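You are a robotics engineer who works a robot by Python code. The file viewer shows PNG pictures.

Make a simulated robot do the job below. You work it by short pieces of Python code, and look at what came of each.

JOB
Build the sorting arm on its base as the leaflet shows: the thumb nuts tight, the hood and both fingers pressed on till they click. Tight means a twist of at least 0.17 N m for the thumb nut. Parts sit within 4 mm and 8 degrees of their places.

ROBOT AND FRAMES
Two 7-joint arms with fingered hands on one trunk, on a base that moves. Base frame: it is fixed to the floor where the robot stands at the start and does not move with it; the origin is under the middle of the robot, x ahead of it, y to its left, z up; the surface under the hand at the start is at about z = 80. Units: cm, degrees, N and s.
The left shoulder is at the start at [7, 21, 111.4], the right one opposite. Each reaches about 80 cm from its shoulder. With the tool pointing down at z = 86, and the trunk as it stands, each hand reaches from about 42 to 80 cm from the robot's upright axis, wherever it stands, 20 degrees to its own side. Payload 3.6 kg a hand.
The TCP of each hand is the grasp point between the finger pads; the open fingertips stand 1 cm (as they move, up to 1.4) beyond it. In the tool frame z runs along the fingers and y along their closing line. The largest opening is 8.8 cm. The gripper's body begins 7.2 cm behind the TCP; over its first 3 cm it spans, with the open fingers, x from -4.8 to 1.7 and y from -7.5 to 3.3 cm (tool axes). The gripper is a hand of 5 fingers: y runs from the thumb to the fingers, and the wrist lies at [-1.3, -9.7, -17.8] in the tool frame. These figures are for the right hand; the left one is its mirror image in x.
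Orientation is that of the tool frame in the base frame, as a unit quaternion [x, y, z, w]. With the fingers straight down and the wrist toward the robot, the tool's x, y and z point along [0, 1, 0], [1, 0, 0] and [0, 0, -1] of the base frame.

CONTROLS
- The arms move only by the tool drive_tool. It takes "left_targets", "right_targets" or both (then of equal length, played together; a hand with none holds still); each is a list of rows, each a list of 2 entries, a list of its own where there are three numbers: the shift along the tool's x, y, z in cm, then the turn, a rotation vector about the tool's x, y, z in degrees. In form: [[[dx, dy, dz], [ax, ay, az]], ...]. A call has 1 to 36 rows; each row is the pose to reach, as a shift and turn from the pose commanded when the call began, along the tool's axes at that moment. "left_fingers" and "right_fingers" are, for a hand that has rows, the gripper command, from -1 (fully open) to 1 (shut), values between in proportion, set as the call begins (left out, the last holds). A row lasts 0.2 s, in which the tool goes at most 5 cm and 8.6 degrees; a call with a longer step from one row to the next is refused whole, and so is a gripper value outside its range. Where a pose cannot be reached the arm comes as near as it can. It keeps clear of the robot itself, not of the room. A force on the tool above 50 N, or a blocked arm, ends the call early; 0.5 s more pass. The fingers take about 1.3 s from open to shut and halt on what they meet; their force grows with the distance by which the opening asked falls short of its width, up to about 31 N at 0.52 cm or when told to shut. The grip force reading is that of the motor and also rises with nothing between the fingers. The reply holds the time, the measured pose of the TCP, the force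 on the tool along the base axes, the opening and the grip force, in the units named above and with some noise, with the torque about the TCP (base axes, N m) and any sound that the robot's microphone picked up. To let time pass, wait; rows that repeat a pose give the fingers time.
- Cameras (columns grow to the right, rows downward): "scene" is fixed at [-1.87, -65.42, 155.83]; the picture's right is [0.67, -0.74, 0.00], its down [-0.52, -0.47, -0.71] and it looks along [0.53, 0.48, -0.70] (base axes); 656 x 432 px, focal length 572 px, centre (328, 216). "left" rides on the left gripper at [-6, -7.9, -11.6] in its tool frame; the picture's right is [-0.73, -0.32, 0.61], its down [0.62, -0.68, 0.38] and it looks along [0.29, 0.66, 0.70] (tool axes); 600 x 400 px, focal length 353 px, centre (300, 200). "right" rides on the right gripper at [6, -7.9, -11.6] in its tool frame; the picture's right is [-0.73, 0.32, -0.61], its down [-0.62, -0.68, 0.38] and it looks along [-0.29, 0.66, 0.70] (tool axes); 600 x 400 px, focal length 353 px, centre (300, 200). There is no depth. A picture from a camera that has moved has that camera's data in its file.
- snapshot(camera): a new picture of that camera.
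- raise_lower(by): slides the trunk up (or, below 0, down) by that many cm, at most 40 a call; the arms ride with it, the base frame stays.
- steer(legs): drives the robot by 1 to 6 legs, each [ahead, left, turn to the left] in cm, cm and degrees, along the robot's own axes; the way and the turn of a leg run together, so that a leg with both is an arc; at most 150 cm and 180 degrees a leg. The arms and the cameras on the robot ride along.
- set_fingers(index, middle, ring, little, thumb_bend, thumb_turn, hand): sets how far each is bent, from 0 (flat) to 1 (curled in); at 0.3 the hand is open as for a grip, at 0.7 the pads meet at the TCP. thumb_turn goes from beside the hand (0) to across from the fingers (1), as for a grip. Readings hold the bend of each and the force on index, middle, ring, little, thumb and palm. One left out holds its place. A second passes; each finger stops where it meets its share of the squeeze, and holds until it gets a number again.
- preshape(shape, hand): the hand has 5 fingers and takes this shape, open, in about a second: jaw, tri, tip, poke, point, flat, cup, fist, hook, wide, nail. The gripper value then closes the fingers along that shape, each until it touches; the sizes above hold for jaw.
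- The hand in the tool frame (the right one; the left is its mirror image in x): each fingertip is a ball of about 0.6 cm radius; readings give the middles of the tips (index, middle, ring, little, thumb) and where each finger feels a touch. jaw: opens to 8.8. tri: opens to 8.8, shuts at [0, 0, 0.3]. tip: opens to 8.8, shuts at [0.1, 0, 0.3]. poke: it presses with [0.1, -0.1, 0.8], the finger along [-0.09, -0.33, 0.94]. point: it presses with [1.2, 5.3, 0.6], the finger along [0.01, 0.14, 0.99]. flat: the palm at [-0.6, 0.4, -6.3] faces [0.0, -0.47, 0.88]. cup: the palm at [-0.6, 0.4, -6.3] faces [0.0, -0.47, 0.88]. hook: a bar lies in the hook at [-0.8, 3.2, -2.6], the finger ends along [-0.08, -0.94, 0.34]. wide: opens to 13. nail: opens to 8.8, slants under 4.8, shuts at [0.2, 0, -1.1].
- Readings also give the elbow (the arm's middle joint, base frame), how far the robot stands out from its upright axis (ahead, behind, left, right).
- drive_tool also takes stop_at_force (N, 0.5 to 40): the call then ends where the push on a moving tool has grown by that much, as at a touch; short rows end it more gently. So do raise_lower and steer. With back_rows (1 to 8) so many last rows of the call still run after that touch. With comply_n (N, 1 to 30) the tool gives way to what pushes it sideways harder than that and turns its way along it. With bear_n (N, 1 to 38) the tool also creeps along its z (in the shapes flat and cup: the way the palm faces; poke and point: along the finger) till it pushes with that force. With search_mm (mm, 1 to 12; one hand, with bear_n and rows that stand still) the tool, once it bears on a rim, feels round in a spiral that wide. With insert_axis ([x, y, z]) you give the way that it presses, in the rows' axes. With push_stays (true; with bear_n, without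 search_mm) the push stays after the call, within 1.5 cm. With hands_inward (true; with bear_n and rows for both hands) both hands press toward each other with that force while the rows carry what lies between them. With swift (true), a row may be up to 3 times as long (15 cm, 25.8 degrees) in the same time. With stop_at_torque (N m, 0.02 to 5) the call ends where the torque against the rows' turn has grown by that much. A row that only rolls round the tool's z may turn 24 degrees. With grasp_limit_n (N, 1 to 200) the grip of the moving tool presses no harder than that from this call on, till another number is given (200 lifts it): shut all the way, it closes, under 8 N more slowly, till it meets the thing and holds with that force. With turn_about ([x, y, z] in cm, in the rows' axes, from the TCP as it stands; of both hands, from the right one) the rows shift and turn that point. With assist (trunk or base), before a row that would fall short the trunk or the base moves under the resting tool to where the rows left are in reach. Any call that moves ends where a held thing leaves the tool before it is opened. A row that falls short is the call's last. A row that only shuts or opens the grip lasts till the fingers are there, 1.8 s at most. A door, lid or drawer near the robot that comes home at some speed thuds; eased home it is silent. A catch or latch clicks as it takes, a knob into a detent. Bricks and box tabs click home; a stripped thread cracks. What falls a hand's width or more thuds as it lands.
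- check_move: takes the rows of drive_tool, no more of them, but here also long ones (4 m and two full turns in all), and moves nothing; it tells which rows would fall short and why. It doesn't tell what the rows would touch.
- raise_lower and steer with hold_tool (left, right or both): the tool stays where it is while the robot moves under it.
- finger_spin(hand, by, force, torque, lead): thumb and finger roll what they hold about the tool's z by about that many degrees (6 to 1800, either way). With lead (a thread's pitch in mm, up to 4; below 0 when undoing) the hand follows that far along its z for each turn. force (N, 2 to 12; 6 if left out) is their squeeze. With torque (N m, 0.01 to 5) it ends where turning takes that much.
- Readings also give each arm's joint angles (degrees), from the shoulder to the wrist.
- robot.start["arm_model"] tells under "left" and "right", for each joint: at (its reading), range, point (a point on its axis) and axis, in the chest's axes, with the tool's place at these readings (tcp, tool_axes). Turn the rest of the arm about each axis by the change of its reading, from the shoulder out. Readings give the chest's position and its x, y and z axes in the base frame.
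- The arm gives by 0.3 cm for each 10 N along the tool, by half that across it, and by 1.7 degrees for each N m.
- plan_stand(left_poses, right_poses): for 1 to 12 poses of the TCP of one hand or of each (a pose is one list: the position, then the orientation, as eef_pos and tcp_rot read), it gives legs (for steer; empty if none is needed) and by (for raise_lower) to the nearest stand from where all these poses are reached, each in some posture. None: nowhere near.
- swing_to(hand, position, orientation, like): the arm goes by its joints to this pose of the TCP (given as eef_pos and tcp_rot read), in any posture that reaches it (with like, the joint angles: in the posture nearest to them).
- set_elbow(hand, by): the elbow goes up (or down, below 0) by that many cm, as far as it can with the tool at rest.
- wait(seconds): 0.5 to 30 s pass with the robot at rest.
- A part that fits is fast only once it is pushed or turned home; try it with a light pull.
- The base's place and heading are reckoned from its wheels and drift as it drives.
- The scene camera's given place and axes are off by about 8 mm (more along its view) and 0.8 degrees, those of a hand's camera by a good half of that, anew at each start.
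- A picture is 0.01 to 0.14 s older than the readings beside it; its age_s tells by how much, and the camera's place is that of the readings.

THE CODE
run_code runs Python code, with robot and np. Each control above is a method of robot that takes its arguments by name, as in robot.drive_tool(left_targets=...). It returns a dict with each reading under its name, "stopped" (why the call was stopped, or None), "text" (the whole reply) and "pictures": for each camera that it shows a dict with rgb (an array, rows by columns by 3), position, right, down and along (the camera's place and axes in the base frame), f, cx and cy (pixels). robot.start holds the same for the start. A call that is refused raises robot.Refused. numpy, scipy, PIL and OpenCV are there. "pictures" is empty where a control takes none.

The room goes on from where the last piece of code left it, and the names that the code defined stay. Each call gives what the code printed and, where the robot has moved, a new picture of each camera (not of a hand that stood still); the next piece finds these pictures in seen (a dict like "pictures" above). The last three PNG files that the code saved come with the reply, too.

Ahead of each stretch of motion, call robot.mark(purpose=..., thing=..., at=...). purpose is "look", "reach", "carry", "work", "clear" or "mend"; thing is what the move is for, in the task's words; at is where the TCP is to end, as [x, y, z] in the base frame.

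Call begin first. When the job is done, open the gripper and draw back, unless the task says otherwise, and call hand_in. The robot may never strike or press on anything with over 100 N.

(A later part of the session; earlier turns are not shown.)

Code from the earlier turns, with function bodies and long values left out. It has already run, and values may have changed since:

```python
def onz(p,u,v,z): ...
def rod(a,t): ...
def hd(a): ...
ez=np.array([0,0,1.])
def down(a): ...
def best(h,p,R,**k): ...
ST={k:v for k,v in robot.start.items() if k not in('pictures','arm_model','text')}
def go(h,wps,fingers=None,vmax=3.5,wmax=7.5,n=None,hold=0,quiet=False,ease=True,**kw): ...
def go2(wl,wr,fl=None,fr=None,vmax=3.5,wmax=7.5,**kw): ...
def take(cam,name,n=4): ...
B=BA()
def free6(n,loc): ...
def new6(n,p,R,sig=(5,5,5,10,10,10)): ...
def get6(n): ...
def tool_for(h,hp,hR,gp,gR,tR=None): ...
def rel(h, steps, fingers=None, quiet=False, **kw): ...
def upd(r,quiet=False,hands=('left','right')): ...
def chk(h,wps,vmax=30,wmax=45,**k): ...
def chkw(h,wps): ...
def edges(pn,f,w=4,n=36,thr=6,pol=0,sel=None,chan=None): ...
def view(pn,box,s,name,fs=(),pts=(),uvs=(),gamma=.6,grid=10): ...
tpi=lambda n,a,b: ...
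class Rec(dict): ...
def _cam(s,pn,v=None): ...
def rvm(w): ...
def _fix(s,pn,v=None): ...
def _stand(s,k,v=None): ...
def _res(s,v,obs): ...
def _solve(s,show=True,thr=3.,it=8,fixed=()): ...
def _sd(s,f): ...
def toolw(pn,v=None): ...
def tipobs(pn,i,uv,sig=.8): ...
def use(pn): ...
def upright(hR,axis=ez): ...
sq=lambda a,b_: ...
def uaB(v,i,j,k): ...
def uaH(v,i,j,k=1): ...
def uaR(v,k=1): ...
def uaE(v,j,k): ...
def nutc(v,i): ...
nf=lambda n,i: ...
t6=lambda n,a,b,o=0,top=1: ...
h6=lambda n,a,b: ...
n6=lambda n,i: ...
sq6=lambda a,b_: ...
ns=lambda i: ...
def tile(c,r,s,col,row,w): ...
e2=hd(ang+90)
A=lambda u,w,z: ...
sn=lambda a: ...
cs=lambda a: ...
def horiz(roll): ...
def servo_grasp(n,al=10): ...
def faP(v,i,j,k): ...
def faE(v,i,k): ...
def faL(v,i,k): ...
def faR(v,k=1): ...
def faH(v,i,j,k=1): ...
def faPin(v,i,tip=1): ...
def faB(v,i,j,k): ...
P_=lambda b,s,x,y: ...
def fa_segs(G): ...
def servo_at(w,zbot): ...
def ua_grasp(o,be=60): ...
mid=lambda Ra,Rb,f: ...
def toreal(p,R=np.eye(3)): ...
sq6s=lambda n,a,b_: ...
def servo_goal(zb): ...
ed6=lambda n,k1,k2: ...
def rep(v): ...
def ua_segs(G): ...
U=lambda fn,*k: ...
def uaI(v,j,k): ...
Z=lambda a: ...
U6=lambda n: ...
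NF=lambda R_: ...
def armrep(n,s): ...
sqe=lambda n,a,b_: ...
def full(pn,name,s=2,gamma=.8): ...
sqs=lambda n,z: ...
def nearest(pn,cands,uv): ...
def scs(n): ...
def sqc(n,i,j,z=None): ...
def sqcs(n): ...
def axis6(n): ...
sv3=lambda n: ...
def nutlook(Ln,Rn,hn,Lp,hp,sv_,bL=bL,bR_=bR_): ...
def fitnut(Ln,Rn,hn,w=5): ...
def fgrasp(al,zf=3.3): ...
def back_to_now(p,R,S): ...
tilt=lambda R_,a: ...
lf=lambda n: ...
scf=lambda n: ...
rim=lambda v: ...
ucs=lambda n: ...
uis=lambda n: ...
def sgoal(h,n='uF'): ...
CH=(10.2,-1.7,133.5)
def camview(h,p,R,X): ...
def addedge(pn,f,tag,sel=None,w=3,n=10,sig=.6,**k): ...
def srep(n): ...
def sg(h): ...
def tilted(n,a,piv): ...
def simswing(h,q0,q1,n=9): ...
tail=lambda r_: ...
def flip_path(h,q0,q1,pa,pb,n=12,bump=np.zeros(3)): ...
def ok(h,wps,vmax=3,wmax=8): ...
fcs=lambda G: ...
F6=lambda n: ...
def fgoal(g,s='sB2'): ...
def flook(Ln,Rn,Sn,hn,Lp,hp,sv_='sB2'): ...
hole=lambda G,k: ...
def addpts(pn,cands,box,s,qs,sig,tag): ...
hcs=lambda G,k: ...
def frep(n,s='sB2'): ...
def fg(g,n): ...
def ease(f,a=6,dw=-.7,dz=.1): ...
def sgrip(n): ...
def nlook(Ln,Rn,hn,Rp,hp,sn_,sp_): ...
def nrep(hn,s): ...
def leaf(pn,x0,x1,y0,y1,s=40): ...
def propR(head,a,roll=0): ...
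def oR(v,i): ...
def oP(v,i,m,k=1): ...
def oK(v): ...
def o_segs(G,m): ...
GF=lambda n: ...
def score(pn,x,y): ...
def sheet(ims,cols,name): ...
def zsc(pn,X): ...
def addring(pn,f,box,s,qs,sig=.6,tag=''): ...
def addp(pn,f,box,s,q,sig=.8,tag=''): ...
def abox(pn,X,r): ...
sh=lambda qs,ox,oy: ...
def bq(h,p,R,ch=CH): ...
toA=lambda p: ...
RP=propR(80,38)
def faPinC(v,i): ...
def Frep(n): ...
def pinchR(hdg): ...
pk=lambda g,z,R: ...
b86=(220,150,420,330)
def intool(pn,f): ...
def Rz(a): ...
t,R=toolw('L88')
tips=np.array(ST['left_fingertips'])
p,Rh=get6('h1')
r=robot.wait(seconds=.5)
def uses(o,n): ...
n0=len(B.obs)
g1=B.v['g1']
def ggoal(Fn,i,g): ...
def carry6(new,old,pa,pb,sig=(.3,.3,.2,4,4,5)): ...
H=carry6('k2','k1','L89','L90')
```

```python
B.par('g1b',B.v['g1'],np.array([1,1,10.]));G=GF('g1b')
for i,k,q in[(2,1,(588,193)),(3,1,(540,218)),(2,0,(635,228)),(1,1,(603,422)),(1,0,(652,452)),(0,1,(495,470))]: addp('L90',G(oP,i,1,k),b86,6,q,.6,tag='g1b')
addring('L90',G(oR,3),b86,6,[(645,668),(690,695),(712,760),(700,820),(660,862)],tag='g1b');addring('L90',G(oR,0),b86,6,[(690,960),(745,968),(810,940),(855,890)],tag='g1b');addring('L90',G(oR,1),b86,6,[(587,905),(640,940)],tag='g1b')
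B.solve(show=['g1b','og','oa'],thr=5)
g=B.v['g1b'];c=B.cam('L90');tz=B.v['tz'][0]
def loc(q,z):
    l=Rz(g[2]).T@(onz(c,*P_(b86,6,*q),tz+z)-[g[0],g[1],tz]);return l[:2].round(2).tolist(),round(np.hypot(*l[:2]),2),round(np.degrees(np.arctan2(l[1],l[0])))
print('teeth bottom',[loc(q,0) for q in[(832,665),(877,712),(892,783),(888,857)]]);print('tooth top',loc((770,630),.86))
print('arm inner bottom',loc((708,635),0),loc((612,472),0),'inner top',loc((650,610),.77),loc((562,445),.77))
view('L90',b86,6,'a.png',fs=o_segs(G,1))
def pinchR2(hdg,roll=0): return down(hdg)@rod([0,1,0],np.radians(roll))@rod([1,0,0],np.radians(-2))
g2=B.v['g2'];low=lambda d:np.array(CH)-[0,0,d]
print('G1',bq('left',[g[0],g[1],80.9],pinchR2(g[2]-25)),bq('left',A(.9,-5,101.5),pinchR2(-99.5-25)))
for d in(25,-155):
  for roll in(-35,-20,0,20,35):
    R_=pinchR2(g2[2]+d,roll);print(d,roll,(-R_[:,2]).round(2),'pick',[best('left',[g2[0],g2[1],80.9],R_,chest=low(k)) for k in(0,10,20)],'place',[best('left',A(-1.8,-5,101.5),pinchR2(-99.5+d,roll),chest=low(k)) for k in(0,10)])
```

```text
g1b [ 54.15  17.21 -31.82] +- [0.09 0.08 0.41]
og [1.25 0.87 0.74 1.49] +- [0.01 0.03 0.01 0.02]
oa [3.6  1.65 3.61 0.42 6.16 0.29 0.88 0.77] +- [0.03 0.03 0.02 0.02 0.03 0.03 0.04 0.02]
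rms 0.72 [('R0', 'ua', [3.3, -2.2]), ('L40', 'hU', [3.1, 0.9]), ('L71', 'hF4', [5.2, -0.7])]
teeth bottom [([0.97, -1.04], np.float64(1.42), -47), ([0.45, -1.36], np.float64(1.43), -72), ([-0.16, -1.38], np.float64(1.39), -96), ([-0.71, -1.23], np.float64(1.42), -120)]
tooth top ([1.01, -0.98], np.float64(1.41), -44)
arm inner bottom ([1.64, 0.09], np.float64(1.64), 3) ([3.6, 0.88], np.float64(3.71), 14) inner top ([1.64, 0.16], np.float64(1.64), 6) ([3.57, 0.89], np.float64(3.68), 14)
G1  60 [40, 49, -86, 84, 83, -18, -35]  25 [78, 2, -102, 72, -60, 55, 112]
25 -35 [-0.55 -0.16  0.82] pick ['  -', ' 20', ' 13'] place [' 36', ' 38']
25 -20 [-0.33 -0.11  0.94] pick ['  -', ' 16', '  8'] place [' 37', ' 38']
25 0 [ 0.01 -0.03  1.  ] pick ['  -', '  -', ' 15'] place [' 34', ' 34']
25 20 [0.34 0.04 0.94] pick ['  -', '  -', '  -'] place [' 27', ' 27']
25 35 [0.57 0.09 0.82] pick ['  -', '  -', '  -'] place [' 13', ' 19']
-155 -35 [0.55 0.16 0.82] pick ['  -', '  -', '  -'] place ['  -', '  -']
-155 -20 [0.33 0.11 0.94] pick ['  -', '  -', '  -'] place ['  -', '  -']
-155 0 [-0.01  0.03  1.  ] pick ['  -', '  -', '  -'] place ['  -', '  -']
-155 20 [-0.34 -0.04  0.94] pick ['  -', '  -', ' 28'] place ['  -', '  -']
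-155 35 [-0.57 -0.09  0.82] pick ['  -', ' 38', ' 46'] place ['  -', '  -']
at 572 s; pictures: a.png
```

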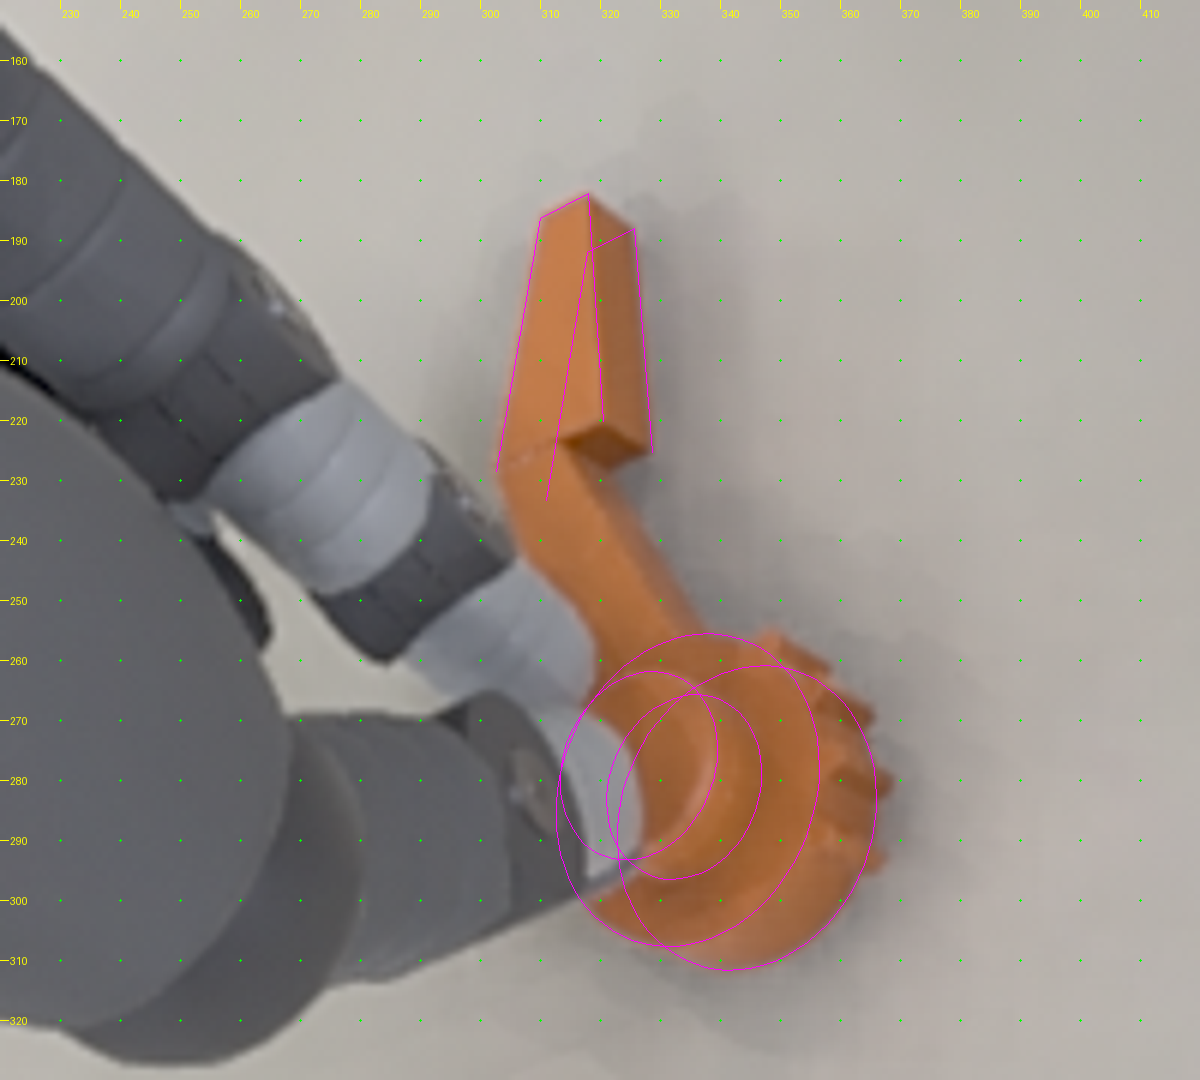

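```python
g=B.v['g1b'];RG1=pinchR2(g[2]-24);TM=np.array([-.04,0,.25])
robot.mark(purpose='mend',thing='first finger',at=pk(g,.6,RG1).round(1).tolist())
t,R=use('L90')
wl=[(pk(g,2.6,RG1),mid(R,RG1,.5)),(pk(g,1.9,RG1),RG1),(pk(g,1.0,RG1),RG1)];a=ok('left',wl,vmax=.6,wmax=6);print(a)
if 'every' in a:
    go('left',wl,fingers=.22,vmax=.6,wmax=6,hold=1)
    take('left','L91');print(ST['left_fingertips'],toolw('L91')[0],pk(g,1.,RG1))
    b91=(200,160,420,340);view('L91',b91,6,'a.png',fs=o_segs(G,1))
```

```text
every row is in reach
t 574.1 [] 
  left [54.31, 16.81, 81.36] F [0.2, -0.2, 0.1] T [0.01, 0.01, 0.02] w 3.24 ff [0.0, 0.0, 0.0, 0.0, 0.0, 0.1] q [64, 45, -123, 85, 23, -1, 45]
[[0.01, 2.33, 0.38], [0.69, -0.27, -4.03], [2.1, -0.57, -4.72], [3.05, -0.68, -5.16], [0.03, -2.45, 0.28]] [54.32 17.16 81.41] [54.18 17.24 81.31]
at 574 s; pictures: scene, left, a.png
```

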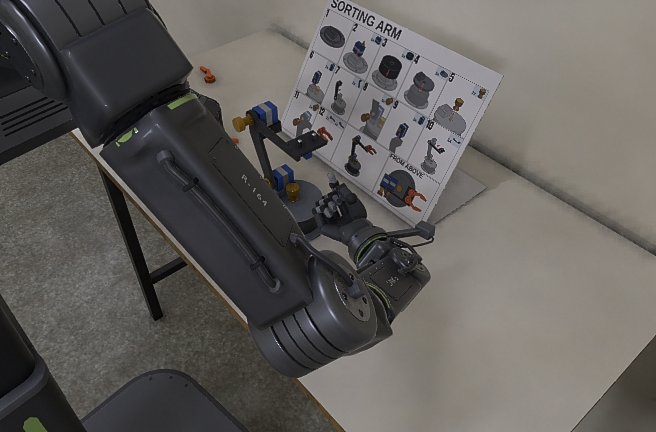

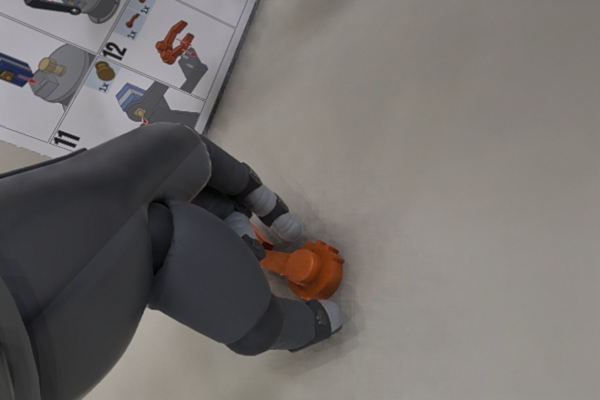

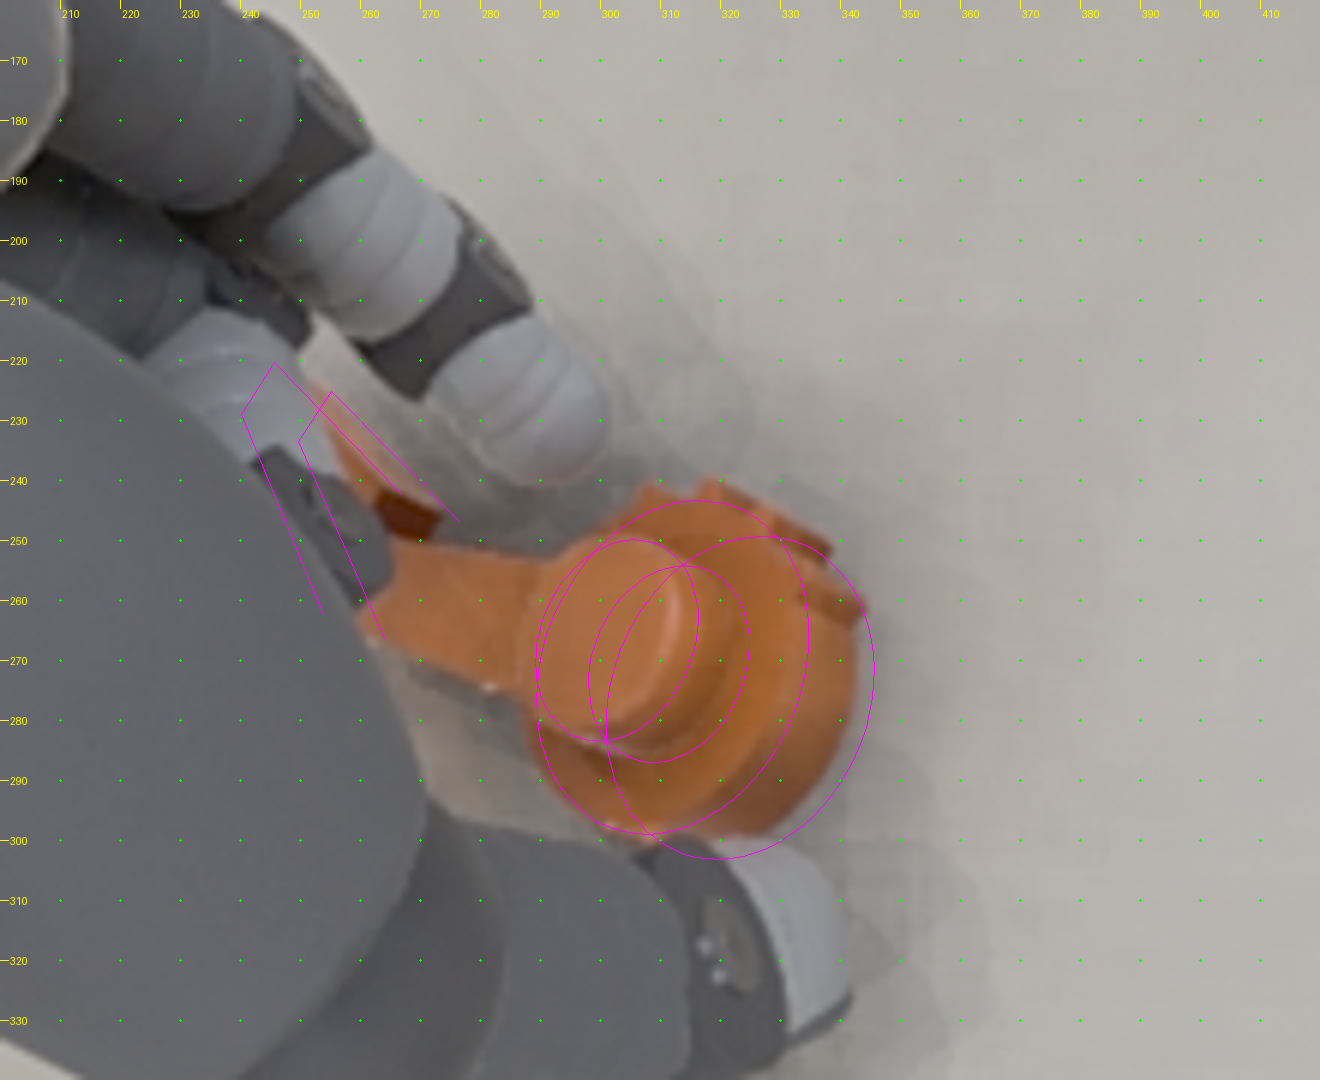

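```python
for i,k,q in[(1,1,(378,487)),(1,0,(442,515))]: addp('L91',G(oP,i,1,k),b91,6,q,.8,tag='g1b')
addring('L91',G(oR,3),b91,6,[(522,650),(540,725),(595,745),(650,705),(680,630),(672,560),(630,533),(570,555)],tag='g1b');addring('L91',G(oR,0),b91,6,[(855,650),(842,730),(805,795),(765,835)],tag='g1b');addring('L91',G(oR,1),b91,6,[(520,700),(545,780),(600,828)],tag='g1b')
B.solve(show=['g1b','og'],thr=5)
g=B.v['g1b'];TM=np.array([0,-.05,.27]);t,R=use('L91');print(t,pk(g,.58,RG1),intool('L91',G(oK)))
go('left',[(pk(g,.58,RG1),RG1)],vmax=.15,ease=False,hold=1,stop_at_force=3)
take('left','L92');t,R=toolw('L92');print(ST['left_fingertips'],t,'ball z',(t+R@TM)[2]-B.v['tz'][0])
view('L92',b91,6,'a.png',fs=o_segs(G,1))
```

```text
g1b [ 54.22  17.21 -31.89] +- [0.07 0.06 0.39]
og [1.25 0.86 0.74 1.48] +- [0.01 0.02 0.01 0.02]
rms 0.73 [('R0', 'ua', [3.3, -2.2]), ('L40', 'hU', [3.1, 0.9]), ('L71', 'hF4', [5.2, -0.7])]
[54.27 17.17 81.35] [54.24 17.18 80.91] (array([-0.02, -0.05, -0.19]), array([0.03, 0.04, 0.05]))
t 575.4 ["stopped in row 4 (left hand): the force on the tool changed by as much as was asked; the commanded pose now lies on the row's line, as far along as the tool got"] 
  left [54.38, 16.71, 81.21] F [-0.2, -0.5, -0.3] T [0.0, 0.0, -0.01] w 3.31 ff [0.0, 0.1, 0.1, 0.1, 0.0, 0.1] q [64, 45, -123, 85, 23, 0, 45]
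[[0.01, 2.33, 0.38], [0.69, -0.27, -4.03], [2.1, -0.57, -4.72], [3.05, -0.68, -5.16], [0.03, -2.45, 0.28]] [54.26 17.09 81.04] ball z 0.7082234251228954
at 575 s; pictures: scene, a.png
```

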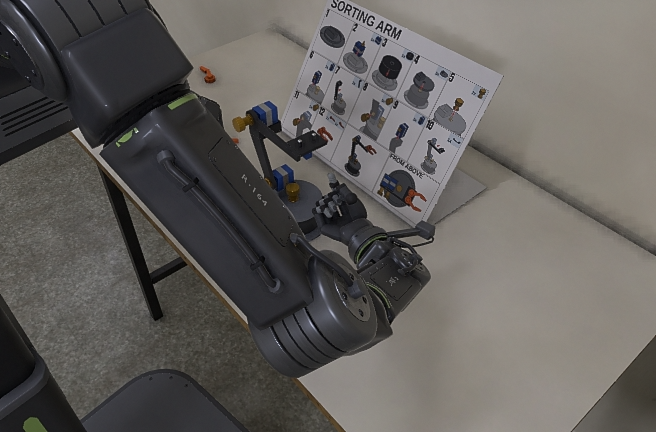

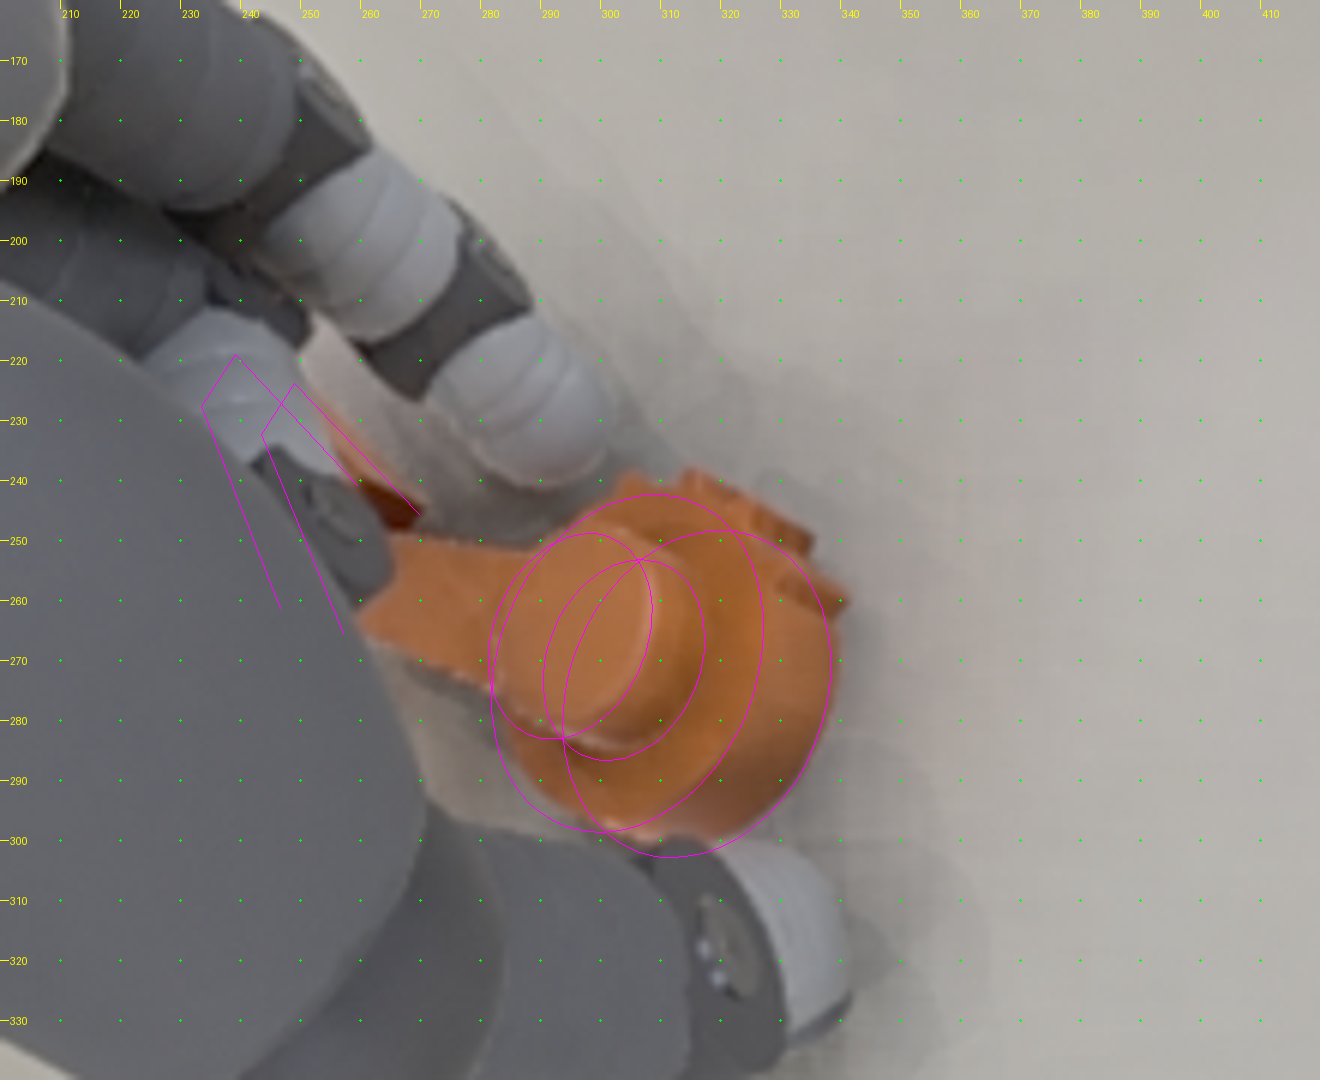

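```python
rel('left',[[0,0,-.06],[0,0,-.12]]+[[0,0,-.17]]*6,fingers=1,grasp_limit_n=8)
print(ST['left_fingertips'],ST['left_touch'],ST['left_gripper_force'])
take('left','L93');t,R=toolw('L93');print(t)
g=B.v['g1b'];new6('k3',np.array([g[0],g[1],B.v['tz'][0]]),Rz(g[2]),sig=(.5,.5,.08,3,3,6));H=F6('k3')
view('L93',b91,6,'a.png',fs=o_segs(H,1))
```

```text
t 578.0 [] 
  left [54.42, 16.73, 81.16] F [0.45, -0.31, 2.02] T [0.02, 0.03, 0.01] w 1.6 ff [8.7, 0.0, 0.1, 0.0, 10.8, 0.0] q [64, 45, -123, 84, 23, 0, 45]
[[-0.07, 1.34, 0.38], [0.62, -0.18, -4.87], [2.05, -0.54, -5.4], [3.09, -0.49, -5.94], [0.0, -1.62, 0.3]] [[-0.04, 1.11, 0.3], None, None, None, [-0.01, -1.39, 0.39]] 7.8
[54.29 17.12 81.  ]
at 578 s; pictures: scene, left, a.png
```

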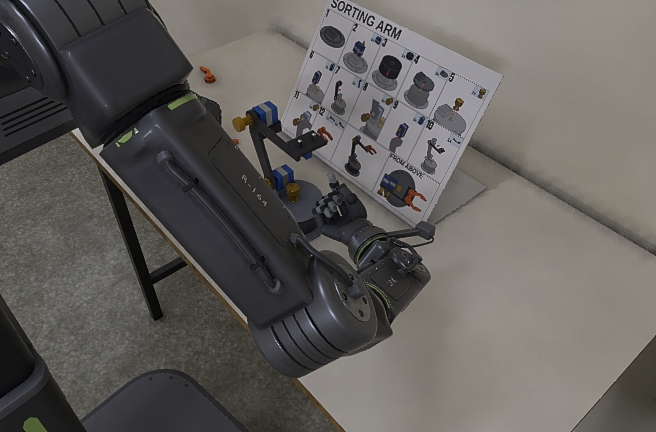

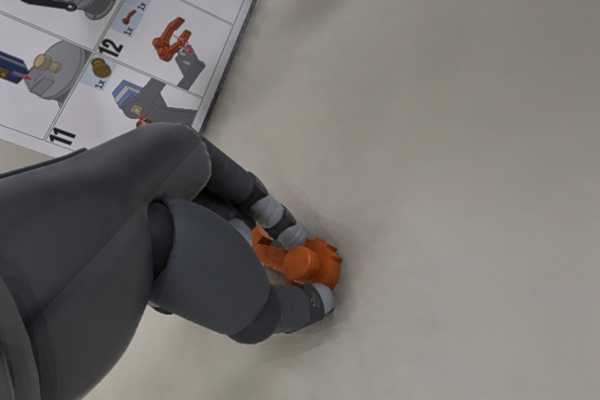

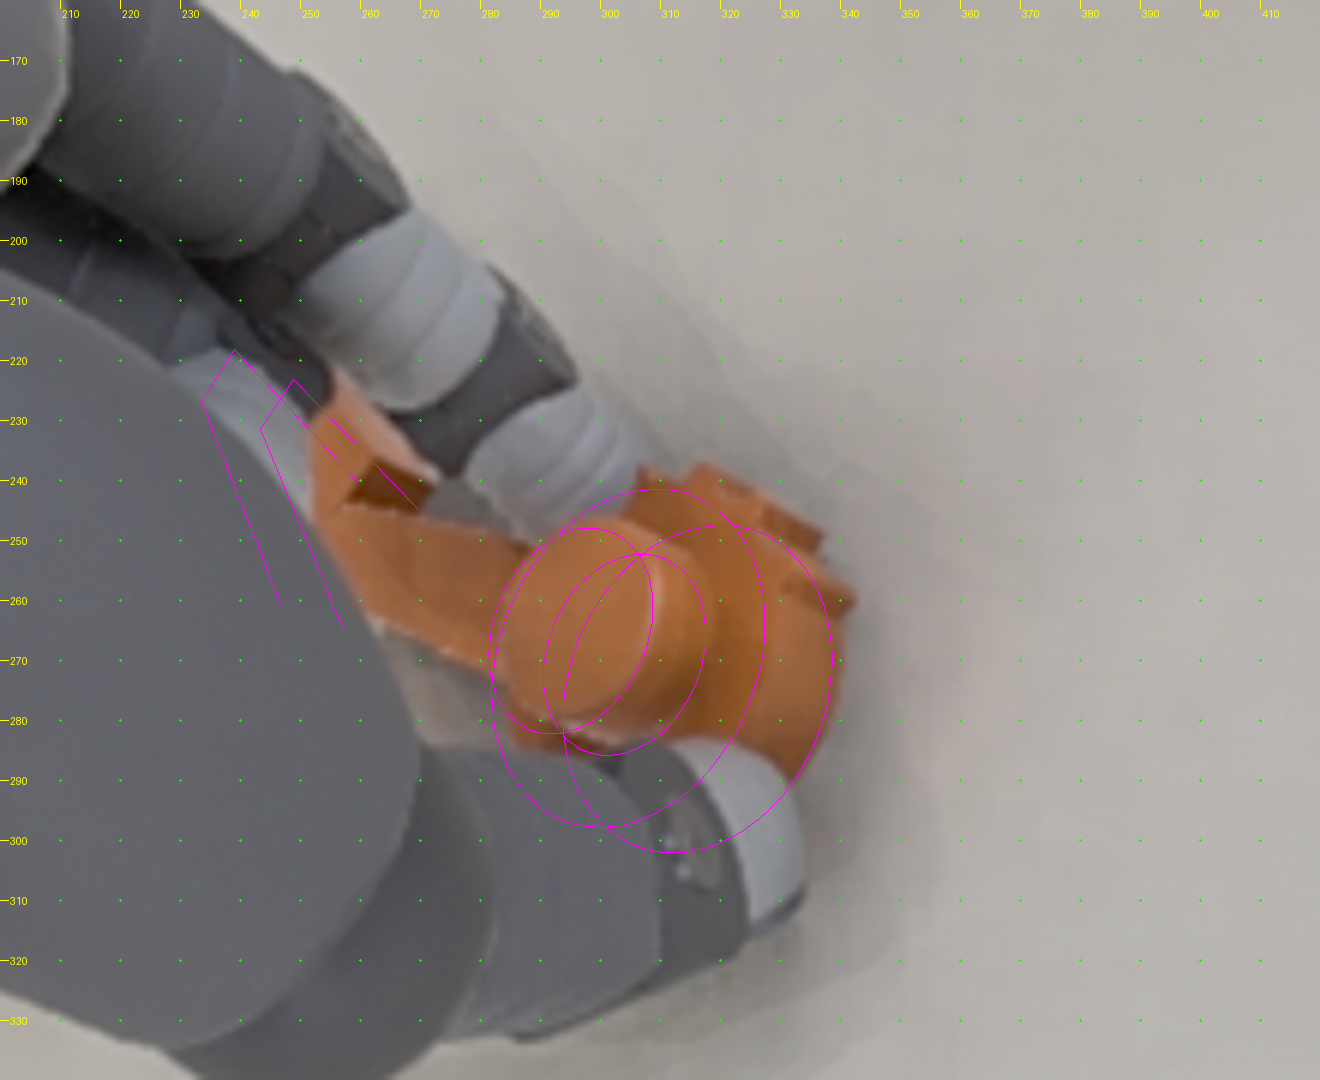

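```python
robot.mark(purpose='carry',thing='first finger',at=(ggoal('F1',1,1.0)[0]).round(1).tolist())
rel('left',[[0,0,.4],[0,0,1.2],[0,0,2.2],[0,0,3.5],[0,0,5]])
take('left','L94');take('right','R72');print(ST['left_fingertips'],ST['left_touch'])
H=carry6('k4','k3','L93','L94')
view('L94',b91,6,'a.png',fs=o_segs(H,1))
view('R72',abox('R72',get6('k4')[0]+[2,-1,0],40),12,'b.png',fs=o_segs(H,1))
```

```text
t 579.6 [] 
  left [54.38, 16.67, 85.95] F [-0.4, -0.5, 0.6] T [0.0, 0.03, -0.01] w 1.57 ff [7.9, 0.0, 0.0, 0.0, 8.0, 0.0] q [74, 48, -129, 95, 25, -4, 46]
[[-0.07, 1.34, 0.38], [0.62, -0.18, -4.87], [2.05, -0.54, -5.4], [3.09, -0.49, -5.94], [-0.03, -1.68, 0.29]] [[-0.09, 1.12, 0.36], None, None, None, [-0.09, -1.16, 0.38]]
at 580 s; pictures: scene, left, a.png, b.png
```

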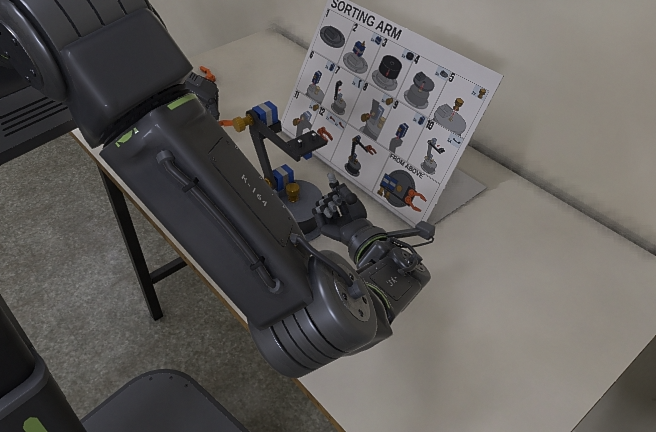

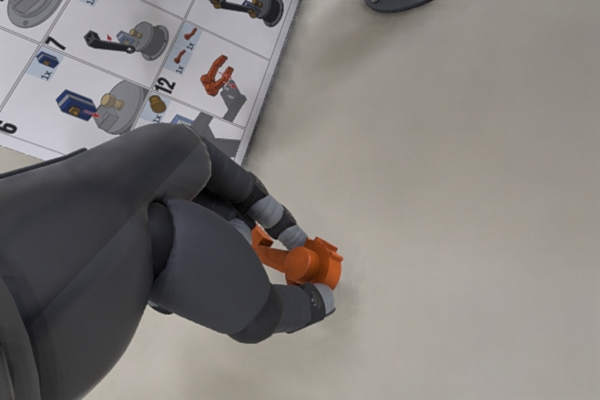

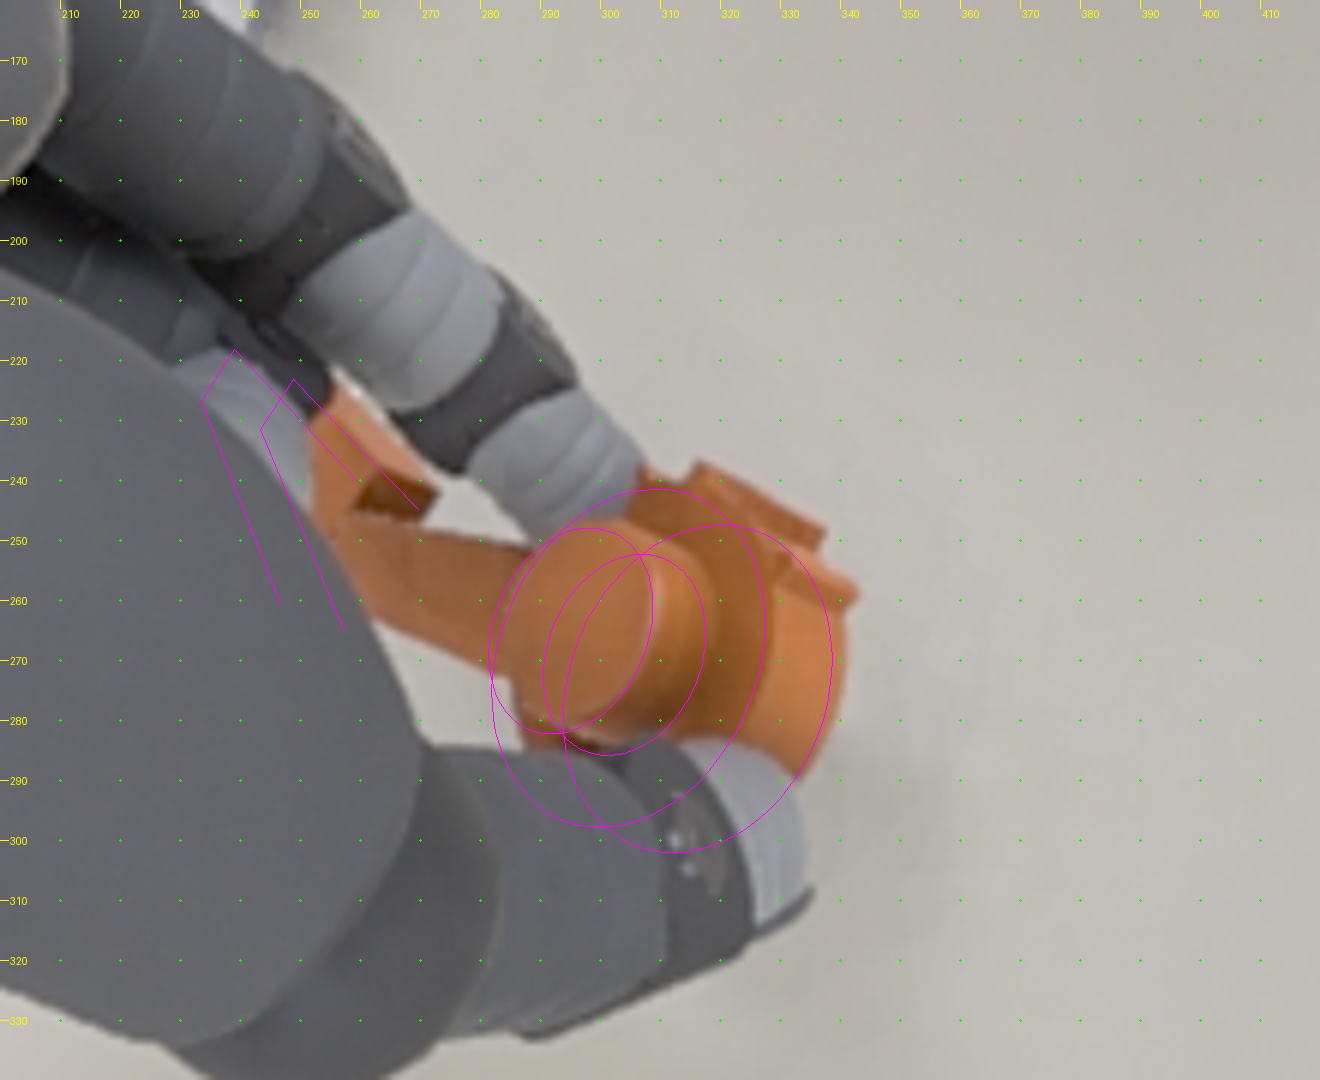

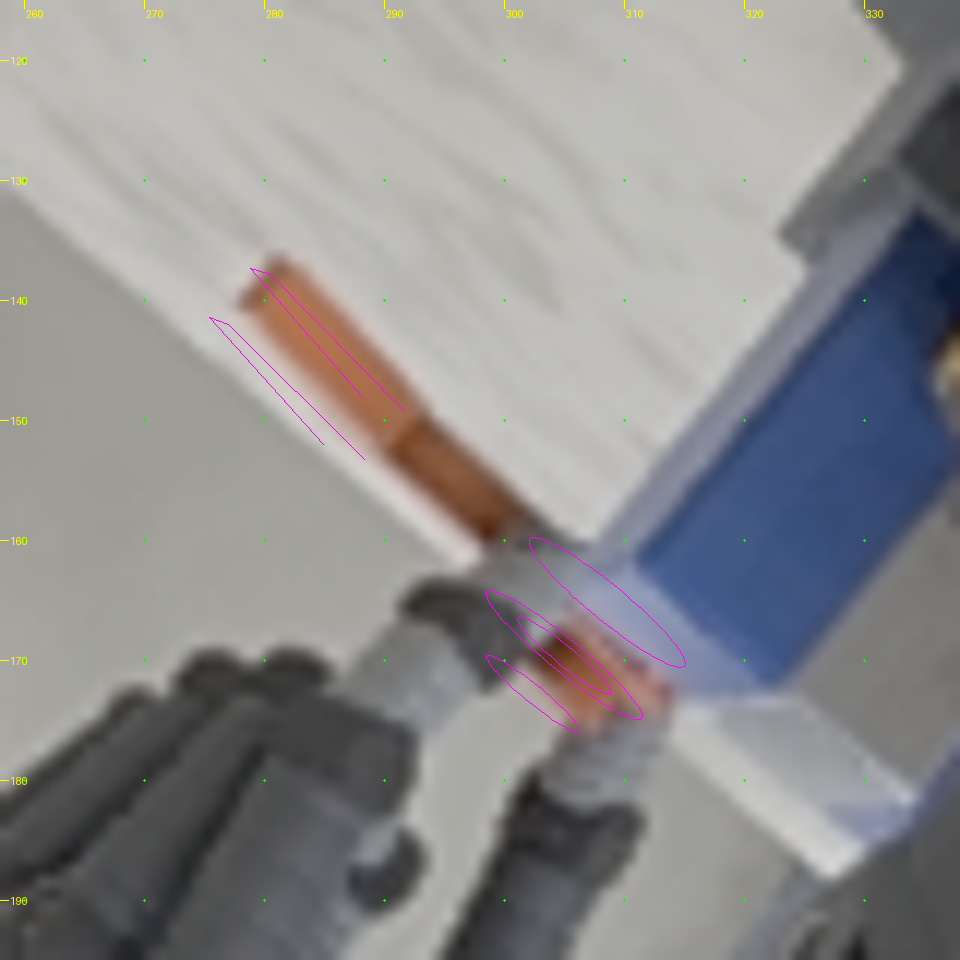

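```python
b72=(258,115,338,195);print(abox('R72',get6('k4')[0]+[2,-1,0],40))
def Lobs(pn,H,m,box,s,tag,pts=(),kt=(),hb=(),ht=(),sig=.7):
    for i,k,q in pts: addp(pn,H(oP,i,m,k),box,s,q,sig,tag=tag)
    for j,qs in((3,kt),(0,hb),(1,ht)):
        if len(qs): addring(pn,H(oR,j),box,s,qs,sig,tag=tag)
Lobs('L94',H,1,b91,6,'k4',[(1,1,(380,467)),(1,0,(440,493))],[(505,640),(520,700),(560,722),(615,700),(655,630),(660,565),(620,520),(560,540)],[(847,650),(835,720),(805,775)],[(515,690),(524,745),(770,640),(745,720)])
Lobs('R72',H,1,b72,12,'k4',[(2,1,(243,305)),(2,0,(285,257)),(1,1,(383,455)),(1,0,(432,413))])
B.solve(show=['k4'],thr=5.5)
t,R=use('L94');hp,hR=get6('k4');print('in tool',R.T@(hp-t),R.T@hR)
gp,gR=ggoal('F1',1,1.17+1.5);tg,Rg=tool_for('left',hp,hR,gp,gR);print(toA(tg),Rg)
PB=np.array([.22,.11,.29])
def proppos(Fn,zF,gap,R_,yF=None):
    return free6(Fn,[B.v['fa'][2]-.6-gap,yF or B.v['fp'][0],zF])(B.v)-R_@PB
wl=[(np.array([53.8,13,97.]),mid(R,Rg,.25)),(np.array([52.8,4,106.5]),mid(R,Rg,.55)),(A(.9,4,107),mid(R,Rg,.85)),(tg+[0,1.5,1.8],Rg),(tg,Rg)]
use('R72');pr=proppos('F1',4.47,.6,RP);print(toA(pr))
wr=[(pr-1.5*ez-1.5*e2,RP),(pr,RP)]
print(ok('left',wl,vmax=3),ok('right',wr))
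```

```text
(258, 115, 338, 195)
k4 [54.07 17.12 84.98 -1.65  2.15 -0.62] +- [0.09 0.08 0.08 1.12 0.73 0.68]
rms 0.72 [('R0', 'ua', [3.3, -2.2]), ('L71', 'hF4', [5.2, -0.7])]
in tool [-0.17 -0.09  1.  ] [[ 0.39  0.92  0.05]
 [ 0.92 -0.4   0.03]
 [ 0.05  0.04 -1.  ]]
[  0.95  -5.22 104.1 ] [[ 0.84 -0.55  0.04]
 [-0.55 -0.84 -0.  ]
 [ 0.04 -0.02 -1.  ]]
[ 0.7  -5.08 98.58]
every row is in reach every row is in reach
at 580 s; pictures: scene
```

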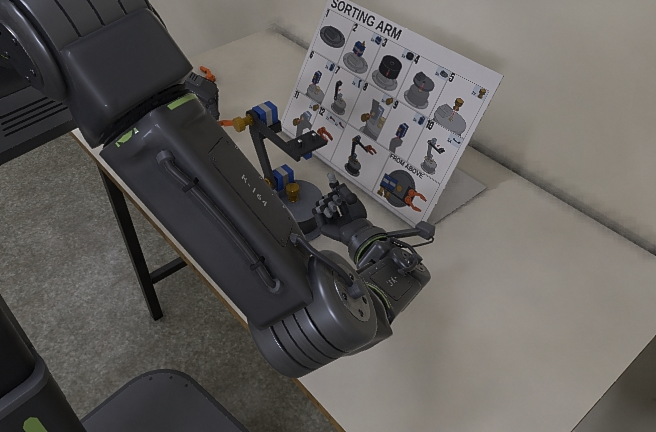

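```python
go2(wl,wr,vmax=3)
take('left','L95');take('right','R73');take('scene','S31');print(ST['left_fingertips'],ST['left_touch'],ST['right_fingertips'])
H=carry6('k5','k4','L94','L95');F=F6('F1')
b73=(150,220,370,400);view('R73',b73,6,'b.png',fs=o_segs(H,1)+fa_segs(F))
b95=(220,190,440,370);view('L95',b95,6,'a.png',fs=o_segs(H,1)+fa_segs(F))
```

```text
t 584.2 [] 
  left [51.22, -16.45, 104.18] F [0.6, -0.6, -0.3] T [-0.02, 0.02, -0.02] w 1.57 ff [7.7, 0.0, 0.0, 0.0, 7.8, 0.0] q [96, -2, -120, 79, -39, 41, 107]
  right [50.97, -16.24, 98.52] F [-0.3, 0.4, 0.4] T [0.01, -0.01, -0.03] w 0.02 ff [0.1, 0.0, 0.0, 0.0, 0.0, 0.0] q [4, 46, -42, 85, -22, 54, -128]
[[0.03, 1.47, 0.41], [0.68, -0.25, -4.99], [2.04, -0.41, -5.49], [3.09, -0.49, -5.94], [0.08, -1.54, 0.29]] [[-0.02, 1.08, 0.37], None, None, None, [0.0, -1.17, 0.3]] [[0.22, 0.11, 0.29], [-0.79, -0.36, -3.85], [-2.14, -0.56, -4.57], [-3.1, -0.72, -5.24], [0.5, -0.32, -3.5]]
at 584 s; pictures: scene, right, left, b.png, a.png
```

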